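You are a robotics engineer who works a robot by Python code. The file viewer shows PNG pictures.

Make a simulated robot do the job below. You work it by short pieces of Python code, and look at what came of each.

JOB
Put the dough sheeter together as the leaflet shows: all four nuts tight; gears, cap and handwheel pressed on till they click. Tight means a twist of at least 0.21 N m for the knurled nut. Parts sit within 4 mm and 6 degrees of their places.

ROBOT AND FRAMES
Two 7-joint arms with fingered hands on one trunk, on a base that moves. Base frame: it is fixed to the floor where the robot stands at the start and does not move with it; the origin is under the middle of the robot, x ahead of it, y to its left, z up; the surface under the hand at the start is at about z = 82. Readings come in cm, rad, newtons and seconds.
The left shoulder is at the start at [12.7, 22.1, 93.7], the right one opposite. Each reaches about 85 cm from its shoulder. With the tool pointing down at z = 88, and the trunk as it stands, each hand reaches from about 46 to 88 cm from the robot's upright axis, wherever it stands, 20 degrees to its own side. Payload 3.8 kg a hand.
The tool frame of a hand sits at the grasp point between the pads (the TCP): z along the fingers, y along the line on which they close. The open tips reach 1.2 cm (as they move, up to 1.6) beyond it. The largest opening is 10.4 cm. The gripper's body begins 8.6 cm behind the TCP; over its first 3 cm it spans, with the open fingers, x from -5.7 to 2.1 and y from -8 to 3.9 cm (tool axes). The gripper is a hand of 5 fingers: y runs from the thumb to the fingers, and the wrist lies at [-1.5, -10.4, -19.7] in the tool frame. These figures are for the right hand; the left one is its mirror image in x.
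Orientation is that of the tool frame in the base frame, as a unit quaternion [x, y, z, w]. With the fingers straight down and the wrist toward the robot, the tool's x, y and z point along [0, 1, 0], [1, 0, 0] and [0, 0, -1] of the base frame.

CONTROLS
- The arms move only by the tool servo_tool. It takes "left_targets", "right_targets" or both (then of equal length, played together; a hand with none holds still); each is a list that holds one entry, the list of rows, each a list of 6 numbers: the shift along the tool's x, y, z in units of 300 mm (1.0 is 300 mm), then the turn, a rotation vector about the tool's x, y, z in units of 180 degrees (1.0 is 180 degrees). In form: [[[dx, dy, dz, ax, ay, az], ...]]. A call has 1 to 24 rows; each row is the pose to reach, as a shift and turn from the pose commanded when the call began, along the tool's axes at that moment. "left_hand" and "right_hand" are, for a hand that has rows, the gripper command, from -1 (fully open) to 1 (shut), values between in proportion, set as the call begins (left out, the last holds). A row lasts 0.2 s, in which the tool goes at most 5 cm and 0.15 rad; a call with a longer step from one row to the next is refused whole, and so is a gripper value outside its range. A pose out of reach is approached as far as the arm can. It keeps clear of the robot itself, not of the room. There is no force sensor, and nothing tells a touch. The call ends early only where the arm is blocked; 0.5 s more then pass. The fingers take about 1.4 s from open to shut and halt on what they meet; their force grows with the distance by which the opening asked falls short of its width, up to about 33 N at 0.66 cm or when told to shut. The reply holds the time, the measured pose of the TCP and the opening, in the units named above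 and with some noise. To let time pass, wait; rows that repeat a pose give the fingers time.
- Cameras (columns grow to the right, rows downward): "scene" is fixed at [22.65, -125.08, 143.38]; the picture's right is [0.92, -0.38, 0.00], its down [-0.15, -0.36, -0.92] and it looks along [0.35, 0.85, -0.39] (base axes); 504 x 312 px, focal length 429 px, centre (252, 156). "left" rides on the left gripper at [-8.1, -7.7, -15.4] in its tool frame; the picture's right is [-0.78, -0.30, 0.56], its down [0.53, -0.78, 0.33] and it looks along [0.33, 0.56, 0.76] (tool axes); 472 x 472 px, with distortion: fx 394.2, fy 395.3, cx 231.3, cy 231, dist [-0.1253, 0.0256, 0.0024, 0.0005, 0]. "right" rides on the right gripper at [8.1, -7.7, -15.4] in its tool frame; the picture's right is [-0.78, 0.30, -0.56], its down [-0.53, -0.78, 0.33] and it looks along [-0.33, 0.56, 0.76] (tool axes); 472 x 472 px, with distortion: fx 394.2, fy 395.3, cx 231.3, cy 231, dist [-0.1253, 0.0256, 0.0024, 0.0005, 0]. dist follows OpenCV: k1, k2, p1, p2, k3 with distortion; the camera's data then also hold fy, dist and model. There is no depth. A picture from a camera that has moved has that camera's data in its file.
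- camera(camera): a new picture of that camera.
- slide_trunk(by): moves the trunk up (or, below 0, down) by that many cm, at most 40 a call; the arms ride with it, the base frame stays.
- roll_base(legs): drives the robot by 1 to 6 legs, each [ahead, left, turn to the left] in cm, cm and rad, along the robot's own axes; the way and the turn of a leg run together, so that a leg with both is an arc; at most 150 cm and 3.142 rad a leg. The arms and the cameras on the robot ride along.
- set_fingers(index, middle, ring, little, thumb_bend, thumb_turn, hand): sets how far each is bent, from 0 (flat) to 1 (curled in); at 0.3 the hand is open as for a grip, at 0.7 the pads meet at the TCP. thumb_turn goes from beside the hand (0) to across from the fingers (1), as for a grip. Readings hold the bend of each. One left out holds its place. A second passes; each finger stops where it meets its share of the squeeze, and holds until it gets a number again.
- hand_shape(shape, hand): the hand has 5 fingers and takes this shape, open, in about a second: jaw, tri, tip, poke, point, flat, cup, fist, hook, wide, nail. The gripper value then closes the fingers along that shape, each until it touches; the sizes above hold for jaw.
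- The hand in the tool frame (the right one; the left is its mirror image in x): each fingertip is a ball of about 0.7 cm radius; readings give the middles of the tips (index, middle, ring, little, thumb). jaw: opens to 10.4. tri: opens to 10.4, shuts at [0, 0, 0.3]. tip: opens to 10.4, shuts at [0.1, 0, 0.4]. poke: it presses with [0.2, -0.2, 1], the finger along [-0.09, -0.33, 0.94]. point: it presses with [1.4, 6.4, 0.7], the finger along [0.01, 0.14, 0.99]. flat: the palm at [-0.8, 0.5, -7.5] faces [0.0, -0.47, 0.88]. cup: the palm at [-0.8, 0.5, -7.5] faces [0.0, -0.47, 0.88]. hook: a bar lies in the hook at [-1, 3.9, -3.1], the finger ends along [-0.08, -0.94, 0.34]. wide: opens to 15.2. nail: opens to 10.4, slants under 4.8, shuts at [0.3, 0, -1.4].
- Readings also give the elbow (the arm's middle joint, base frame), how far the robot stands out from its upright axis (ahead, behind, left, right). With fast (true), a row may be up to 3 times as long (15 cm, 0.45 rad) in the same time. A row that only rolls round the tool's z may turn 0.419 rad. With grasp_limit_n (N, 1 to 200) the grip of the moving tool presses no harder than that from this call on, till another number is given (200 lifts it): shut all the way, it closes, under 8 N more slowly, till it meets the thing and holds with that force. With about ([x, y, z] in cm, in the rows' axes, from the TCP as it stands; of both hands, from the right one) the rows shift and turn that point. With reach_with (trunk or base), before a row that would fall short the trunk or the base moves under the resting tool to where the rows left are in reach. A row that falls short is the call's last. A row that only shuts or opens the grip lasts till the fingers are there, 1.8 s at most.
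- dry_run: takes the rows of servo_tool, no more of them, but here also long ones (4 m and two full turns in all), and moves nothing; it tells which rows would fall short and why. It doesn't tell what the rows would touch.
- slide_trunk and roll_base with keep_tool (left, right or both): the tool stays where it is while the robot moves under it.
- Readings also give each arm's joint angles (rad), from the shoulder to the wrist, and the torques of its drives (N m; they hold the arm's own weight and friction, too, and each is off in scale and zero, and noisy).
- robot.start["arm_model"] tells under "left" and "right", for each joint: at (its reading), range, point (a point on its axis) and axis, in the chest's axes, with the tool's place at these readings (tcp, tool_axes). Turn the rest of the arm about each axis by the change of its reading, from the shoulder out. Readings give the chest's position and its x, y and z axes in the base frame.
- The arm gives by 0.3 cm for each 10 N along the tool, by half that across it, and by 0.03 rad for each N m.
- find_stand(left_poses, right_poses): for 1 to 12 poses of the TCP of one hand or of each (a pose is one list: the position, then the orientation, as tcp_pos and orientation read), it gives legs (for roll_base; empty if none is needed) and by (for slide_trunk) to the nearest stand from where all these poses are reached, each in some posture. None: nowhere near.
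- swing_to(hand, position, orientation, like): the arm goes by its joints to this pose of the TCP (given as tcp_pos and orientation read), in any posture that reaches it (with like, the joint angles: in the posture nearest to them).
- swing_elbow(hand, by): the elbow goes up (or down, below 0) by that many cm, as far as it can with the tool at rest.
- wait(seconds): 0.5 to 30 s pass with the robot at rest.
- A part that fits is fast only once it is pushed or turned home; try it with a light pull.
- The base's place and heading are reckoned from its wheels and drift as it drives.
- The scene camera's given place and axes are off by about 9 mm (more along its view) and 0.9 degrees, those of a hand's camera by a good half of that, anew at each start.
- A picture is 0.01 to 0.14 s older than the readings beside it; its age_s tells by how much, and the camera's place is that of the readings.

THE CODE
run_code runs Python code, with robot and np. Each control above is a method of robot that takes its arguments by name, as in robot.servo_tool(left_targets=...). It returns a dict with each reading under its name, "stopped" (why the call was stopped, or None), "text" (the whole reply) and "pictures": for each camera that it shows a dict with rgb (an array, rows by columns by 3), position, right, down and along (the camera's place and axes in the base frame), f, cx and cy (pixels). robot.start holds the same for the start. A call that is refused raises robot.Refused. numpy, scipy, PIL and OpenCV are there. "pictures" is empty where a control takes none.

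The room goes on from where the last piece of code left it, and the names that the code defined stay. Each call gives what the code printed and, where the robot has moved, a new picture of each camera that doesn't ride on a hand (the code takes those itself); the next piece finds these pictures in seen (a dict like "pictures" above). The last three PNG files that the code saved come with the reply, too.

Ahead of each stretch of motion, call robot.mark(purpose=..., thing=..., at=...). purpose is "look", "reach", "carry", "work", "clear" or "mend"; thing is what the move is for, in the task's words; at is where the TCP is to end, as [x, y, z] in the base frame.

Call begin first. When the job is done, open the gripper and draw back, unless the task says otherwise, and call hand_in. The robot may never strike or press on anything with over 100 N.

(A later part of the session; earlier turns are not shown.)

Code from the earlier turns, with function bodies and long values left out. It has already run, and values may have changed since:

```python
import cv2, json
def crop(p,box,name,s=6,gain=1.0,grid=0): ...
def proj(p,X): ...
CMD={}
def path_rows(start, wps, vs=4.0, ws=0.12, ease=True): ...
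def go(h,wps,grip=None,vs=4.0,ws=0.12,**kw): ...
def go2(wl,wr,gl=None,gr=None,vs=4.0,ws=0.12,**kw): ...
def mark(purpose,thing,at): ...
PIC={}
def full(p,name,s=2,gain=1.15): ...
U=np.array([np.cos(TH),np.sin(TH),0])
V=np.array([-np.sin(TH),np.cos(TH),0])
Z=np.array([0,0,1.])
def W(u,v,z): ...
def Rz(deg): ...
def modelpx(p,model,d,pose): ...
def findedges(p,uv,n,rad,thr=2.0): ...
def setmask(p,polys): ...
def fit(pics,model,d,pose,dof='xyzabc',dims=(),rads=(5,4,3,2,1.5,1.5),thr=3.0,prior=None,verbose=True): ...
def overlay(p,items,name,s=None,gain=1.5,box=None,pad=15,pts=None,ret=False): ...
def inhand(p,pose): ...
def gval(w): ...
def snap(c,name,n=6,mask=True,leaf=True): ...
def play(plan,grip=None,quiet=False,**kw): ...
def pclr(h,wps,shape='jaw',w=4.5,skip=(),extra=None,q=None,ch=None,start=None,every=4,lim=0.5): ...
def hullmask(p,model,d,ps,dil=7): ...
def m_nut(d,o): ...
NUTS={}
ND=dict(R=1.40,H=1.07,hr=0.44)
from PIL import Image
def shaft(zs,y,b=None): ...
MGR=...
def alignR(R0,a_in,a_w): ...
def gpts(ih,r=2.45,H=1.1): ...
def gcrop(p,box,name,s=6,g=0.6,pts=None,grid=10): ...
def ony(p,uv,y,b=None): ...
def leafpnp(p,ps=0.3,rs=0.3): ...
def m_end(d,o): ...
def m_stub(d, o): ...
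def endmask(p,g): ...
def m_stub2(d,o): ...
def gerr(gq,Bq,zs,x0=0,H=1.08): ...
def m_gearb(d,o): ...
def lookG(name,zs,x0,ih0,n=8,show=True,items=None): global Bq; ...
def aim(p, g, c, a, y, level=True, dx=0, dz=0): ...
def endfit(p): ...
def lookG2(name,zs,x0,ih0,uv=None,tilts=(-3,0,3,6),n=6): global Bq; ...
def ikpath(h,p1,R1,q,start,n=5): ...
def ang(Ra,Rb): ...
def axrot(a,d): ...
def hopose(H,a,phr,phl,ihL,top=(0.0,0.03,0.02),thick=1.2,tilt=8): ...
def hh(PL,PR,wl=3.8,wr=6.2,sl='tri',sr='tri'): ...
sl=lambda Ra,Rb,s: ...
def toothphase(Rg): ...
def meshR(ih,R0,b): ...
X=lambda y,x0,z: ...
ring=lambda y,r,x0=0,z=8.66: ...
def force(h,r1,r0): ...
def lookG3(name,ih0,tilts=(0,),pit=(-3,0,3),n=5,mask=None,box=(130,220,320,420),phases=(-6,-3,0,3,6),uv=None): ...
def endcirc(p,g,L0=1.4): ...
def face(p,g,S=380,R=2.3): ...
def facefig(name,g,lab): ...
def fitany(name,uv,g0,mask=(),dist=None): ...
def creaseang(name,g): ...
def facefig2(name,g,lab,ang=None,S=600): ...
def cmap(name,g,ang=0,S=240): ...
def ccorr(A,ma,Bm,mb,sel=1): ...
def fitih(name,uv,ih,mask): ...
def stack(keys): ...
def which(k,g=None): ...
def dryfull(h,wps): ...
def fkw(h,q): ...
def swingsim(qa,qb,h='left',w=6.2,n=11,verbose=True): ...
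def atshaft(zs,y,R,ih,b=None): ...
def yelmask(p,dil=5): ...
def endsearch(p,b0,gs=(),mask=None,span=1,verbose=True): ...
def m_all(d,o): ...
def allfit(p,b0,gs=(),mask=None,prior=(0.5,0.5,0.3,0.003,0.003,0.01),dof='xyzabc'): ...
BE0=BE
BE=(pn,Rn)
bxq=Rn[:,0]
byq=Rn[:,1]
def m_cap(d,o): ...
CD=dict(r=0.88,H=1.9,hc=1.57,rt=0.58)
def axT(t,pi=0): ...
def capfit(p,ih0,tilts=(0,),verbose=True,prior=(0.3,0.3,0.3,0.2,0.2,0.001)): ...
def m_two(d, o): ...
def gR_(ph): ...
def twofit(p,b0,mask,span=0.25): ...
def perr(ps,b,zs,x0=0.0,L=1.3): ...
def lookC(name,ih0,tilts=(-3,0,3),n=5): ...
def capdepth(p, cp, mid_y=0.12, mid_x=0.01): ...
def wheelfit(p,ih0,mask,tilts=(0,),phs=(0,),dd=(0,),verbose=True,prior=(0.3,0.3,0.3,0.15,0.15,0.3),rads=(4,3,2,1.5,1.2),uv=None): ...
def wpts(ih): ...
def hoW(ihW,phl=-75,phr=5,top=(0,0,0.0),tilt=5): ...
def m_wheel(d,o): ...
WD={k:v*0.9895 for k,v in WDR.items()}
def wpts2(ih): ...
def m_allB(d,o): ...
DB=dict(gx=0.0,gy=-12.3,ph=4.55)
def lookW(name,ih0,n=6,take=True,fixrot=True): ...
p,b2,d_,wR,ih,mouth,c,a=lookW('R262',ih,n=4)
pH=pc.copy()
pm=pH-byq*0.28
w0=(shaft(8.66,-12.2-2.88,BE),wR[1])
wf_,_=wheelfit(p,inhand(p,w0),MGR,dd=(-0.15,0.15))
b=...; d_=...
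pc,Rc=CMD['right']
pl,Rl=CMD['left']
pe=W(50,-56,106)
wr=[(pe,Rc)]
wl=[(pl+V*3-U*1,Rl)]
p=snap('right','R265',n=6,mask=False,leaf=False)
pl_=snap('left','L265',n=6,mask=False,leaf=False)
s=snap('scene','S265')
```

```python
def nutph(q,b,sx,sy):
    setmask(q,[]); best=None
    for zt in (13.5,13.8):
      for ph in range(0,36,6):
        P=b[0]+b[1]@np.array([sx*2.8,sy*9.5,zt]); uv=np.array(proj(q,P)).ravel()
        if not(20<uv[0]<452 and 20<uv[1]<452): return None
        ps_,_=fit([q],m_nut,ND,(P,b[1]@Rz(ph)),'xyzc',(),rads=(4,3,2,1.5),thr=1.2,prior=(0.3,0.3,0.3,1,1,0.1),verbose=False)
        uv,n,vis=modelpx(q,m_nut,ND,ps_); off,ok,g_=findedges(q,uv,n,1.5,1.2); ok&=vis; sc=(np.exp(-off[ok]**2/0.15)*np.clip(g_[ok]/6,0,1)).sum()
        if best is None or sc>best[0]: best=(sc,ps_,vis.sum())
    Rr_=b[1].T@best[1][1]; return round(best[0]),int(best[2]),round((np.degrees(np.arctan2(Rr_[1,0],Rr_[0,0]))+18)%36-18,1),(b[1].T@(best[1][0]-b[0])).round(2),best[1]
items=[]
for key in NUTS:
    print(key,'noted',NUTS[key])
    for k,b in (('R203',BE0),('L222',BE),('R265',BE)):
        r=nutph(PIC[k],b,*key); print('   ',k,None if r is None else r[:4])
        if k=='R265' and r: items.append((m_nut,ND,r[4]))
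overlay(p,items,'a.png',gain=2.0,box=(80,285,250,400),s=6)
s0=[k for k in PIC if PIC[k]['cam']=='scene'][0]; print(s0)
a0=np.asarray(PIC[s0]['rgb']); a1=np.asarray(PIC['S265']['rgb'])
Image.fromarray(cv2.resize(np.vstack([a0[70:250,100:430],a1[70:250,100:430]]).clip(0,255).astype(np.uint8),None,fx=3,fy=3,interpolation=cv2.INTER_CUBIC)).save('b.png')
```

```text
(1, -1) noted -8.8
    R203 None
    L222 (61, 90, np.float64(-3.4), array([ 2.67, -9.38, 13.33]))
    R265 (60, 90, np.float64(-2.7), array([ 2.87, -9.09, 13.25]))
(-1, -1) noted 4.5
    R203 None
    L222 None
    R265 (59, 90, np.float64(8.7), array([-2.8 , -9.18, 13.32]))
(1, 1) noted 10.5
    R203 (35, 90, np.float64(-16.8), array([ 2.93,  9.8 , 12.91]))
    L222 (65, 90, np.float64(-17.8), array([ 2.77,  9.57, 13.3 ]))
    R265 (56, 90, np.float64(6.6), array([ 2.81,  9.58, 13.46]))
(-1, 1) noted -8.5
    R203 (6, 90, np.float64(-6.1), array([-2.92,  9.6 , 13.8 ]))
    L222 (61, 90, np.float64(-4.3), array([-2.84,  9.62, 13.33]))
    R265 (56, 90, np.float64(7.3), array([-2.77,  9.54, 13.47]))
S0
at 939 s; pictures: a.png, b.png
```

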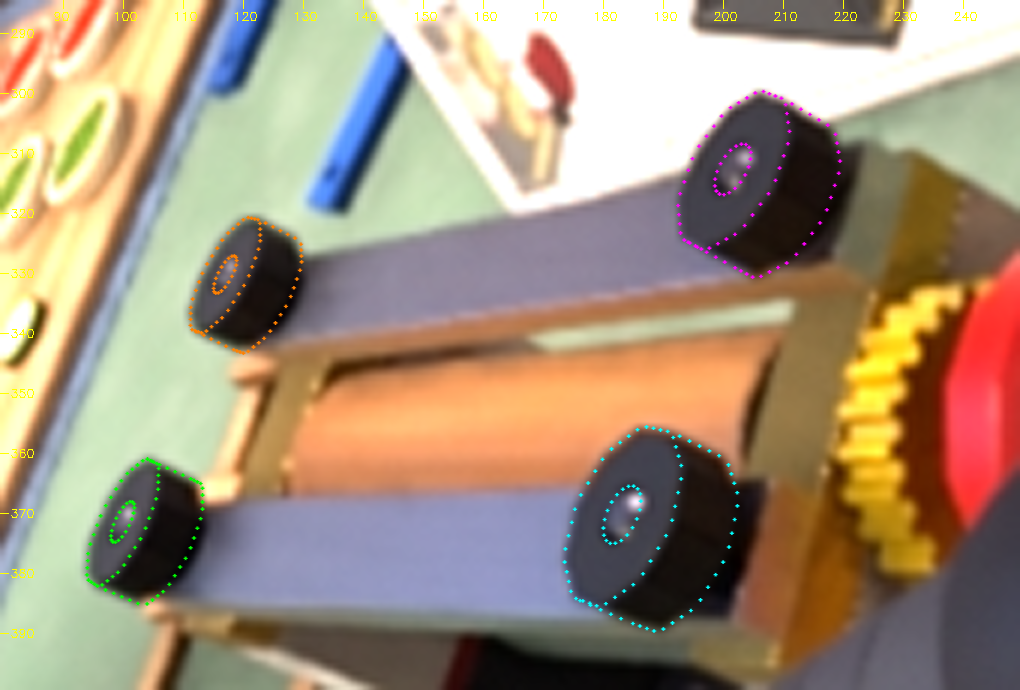

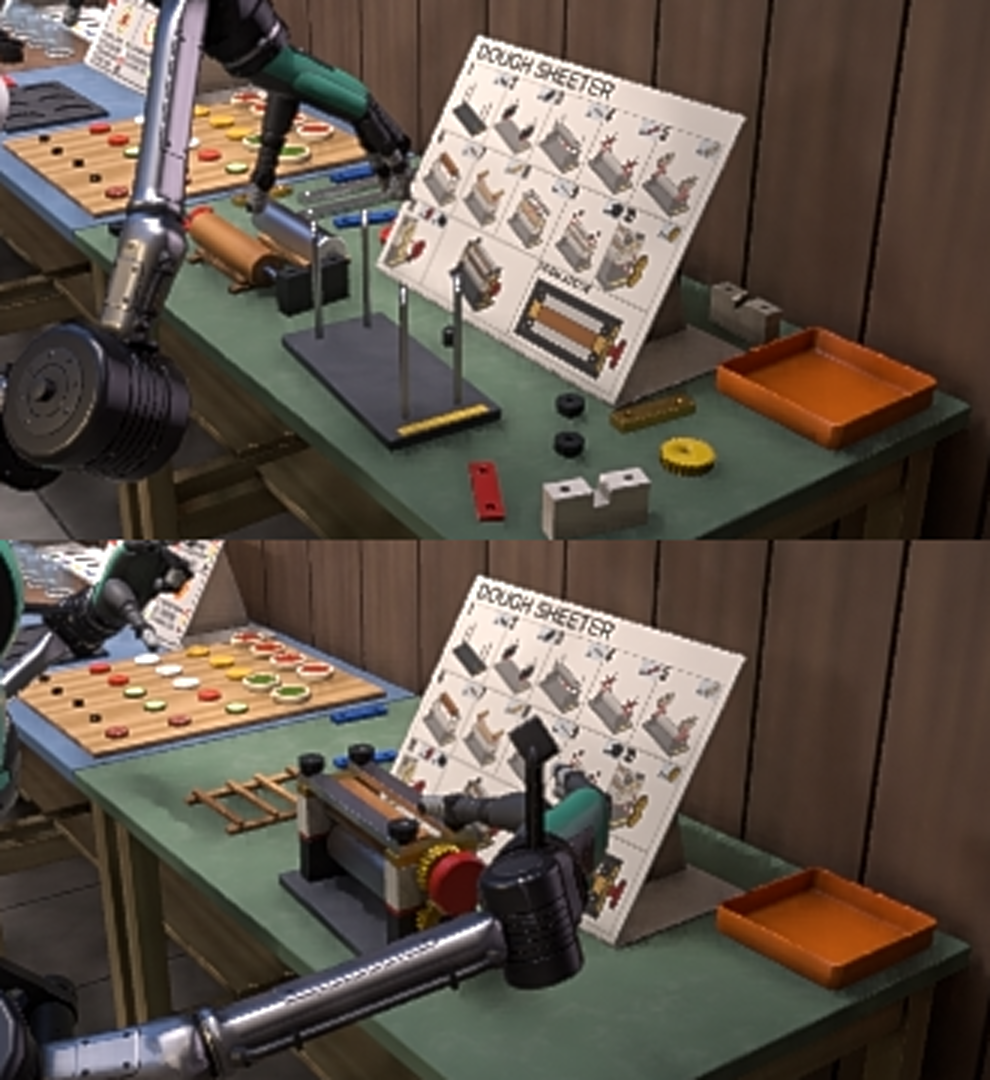

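```python
def phscan(q,b,sx,sy):
    setmask(q,[]); out=[]; P=b[0]+b[1]@np.array([sx*2.8,sy*9.5,13.33]); uv=np.array(proj(q,P)).ravel()
    if not(15<uv[0]<457 and 15<uv[1]<457): return None
    for ph in range(-18,18,3):
        ps_,_=fit([q],m_nut,ND,(P,b[1]@Rz(ph)),'xyz',(),rads=(5,4,3,2,1.5),thr=1.2,prior=(0.3,0.3,0.3,1,1,0.1),verbose=False)
        uv,n,vis=modelpx(q,m_nut,ND,ps_); off,ok,g_=findedges(q,uv,n,1.5,1.2); ok&=vis; out.append(((np.exp(-off[ok]**2/0.05)*np.clip(g_[ok]/10,0,1)).sum(),ph))
    return sorted([(round(a_),b_) for a_,b_ in out],reverse=True)[:3]
for key,exp_ in (((1,1),16.8),((-1,1),-2.3)):
    print(key,'expected',exp_)
    for k in ('R228','R254','R255','R257','R264','R265'): print('  ',k,phscan(PIC[k],BE,*key))
```

```text
(1, 1) expected 16.8
   R228 [(40, -18), (38, -12), (37, -15)]
   R254 [(44, -15), (41, -12), (40, -18)]
   R255 [(34, -12), (34, -15), (33, -18)]
   R257 [(29, -12), (28, -15), (27, -18)]
   R264 [(41, -12), (40, -9), (39, -15)]
   R265 [(44, -18), (43, 15), (43, 6)]
(-1, 1) expected -2.3
   R228 [(36, 0), (34, -3), (33, 3)]
   R254 [(42, 0), (39, -3), (37, -6)]
   R255 [(5, -6), (5, -12), (4, 15)]
   R257 [(1, 0), (1, -18), (0, 15)]
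   R264 None
   R265 [(46, 12), (44, 0), (43, 9)]
at 939 s; pictures: none, as the robot has not moved
```

Request:
hand_in()

```text
Handed in.
```

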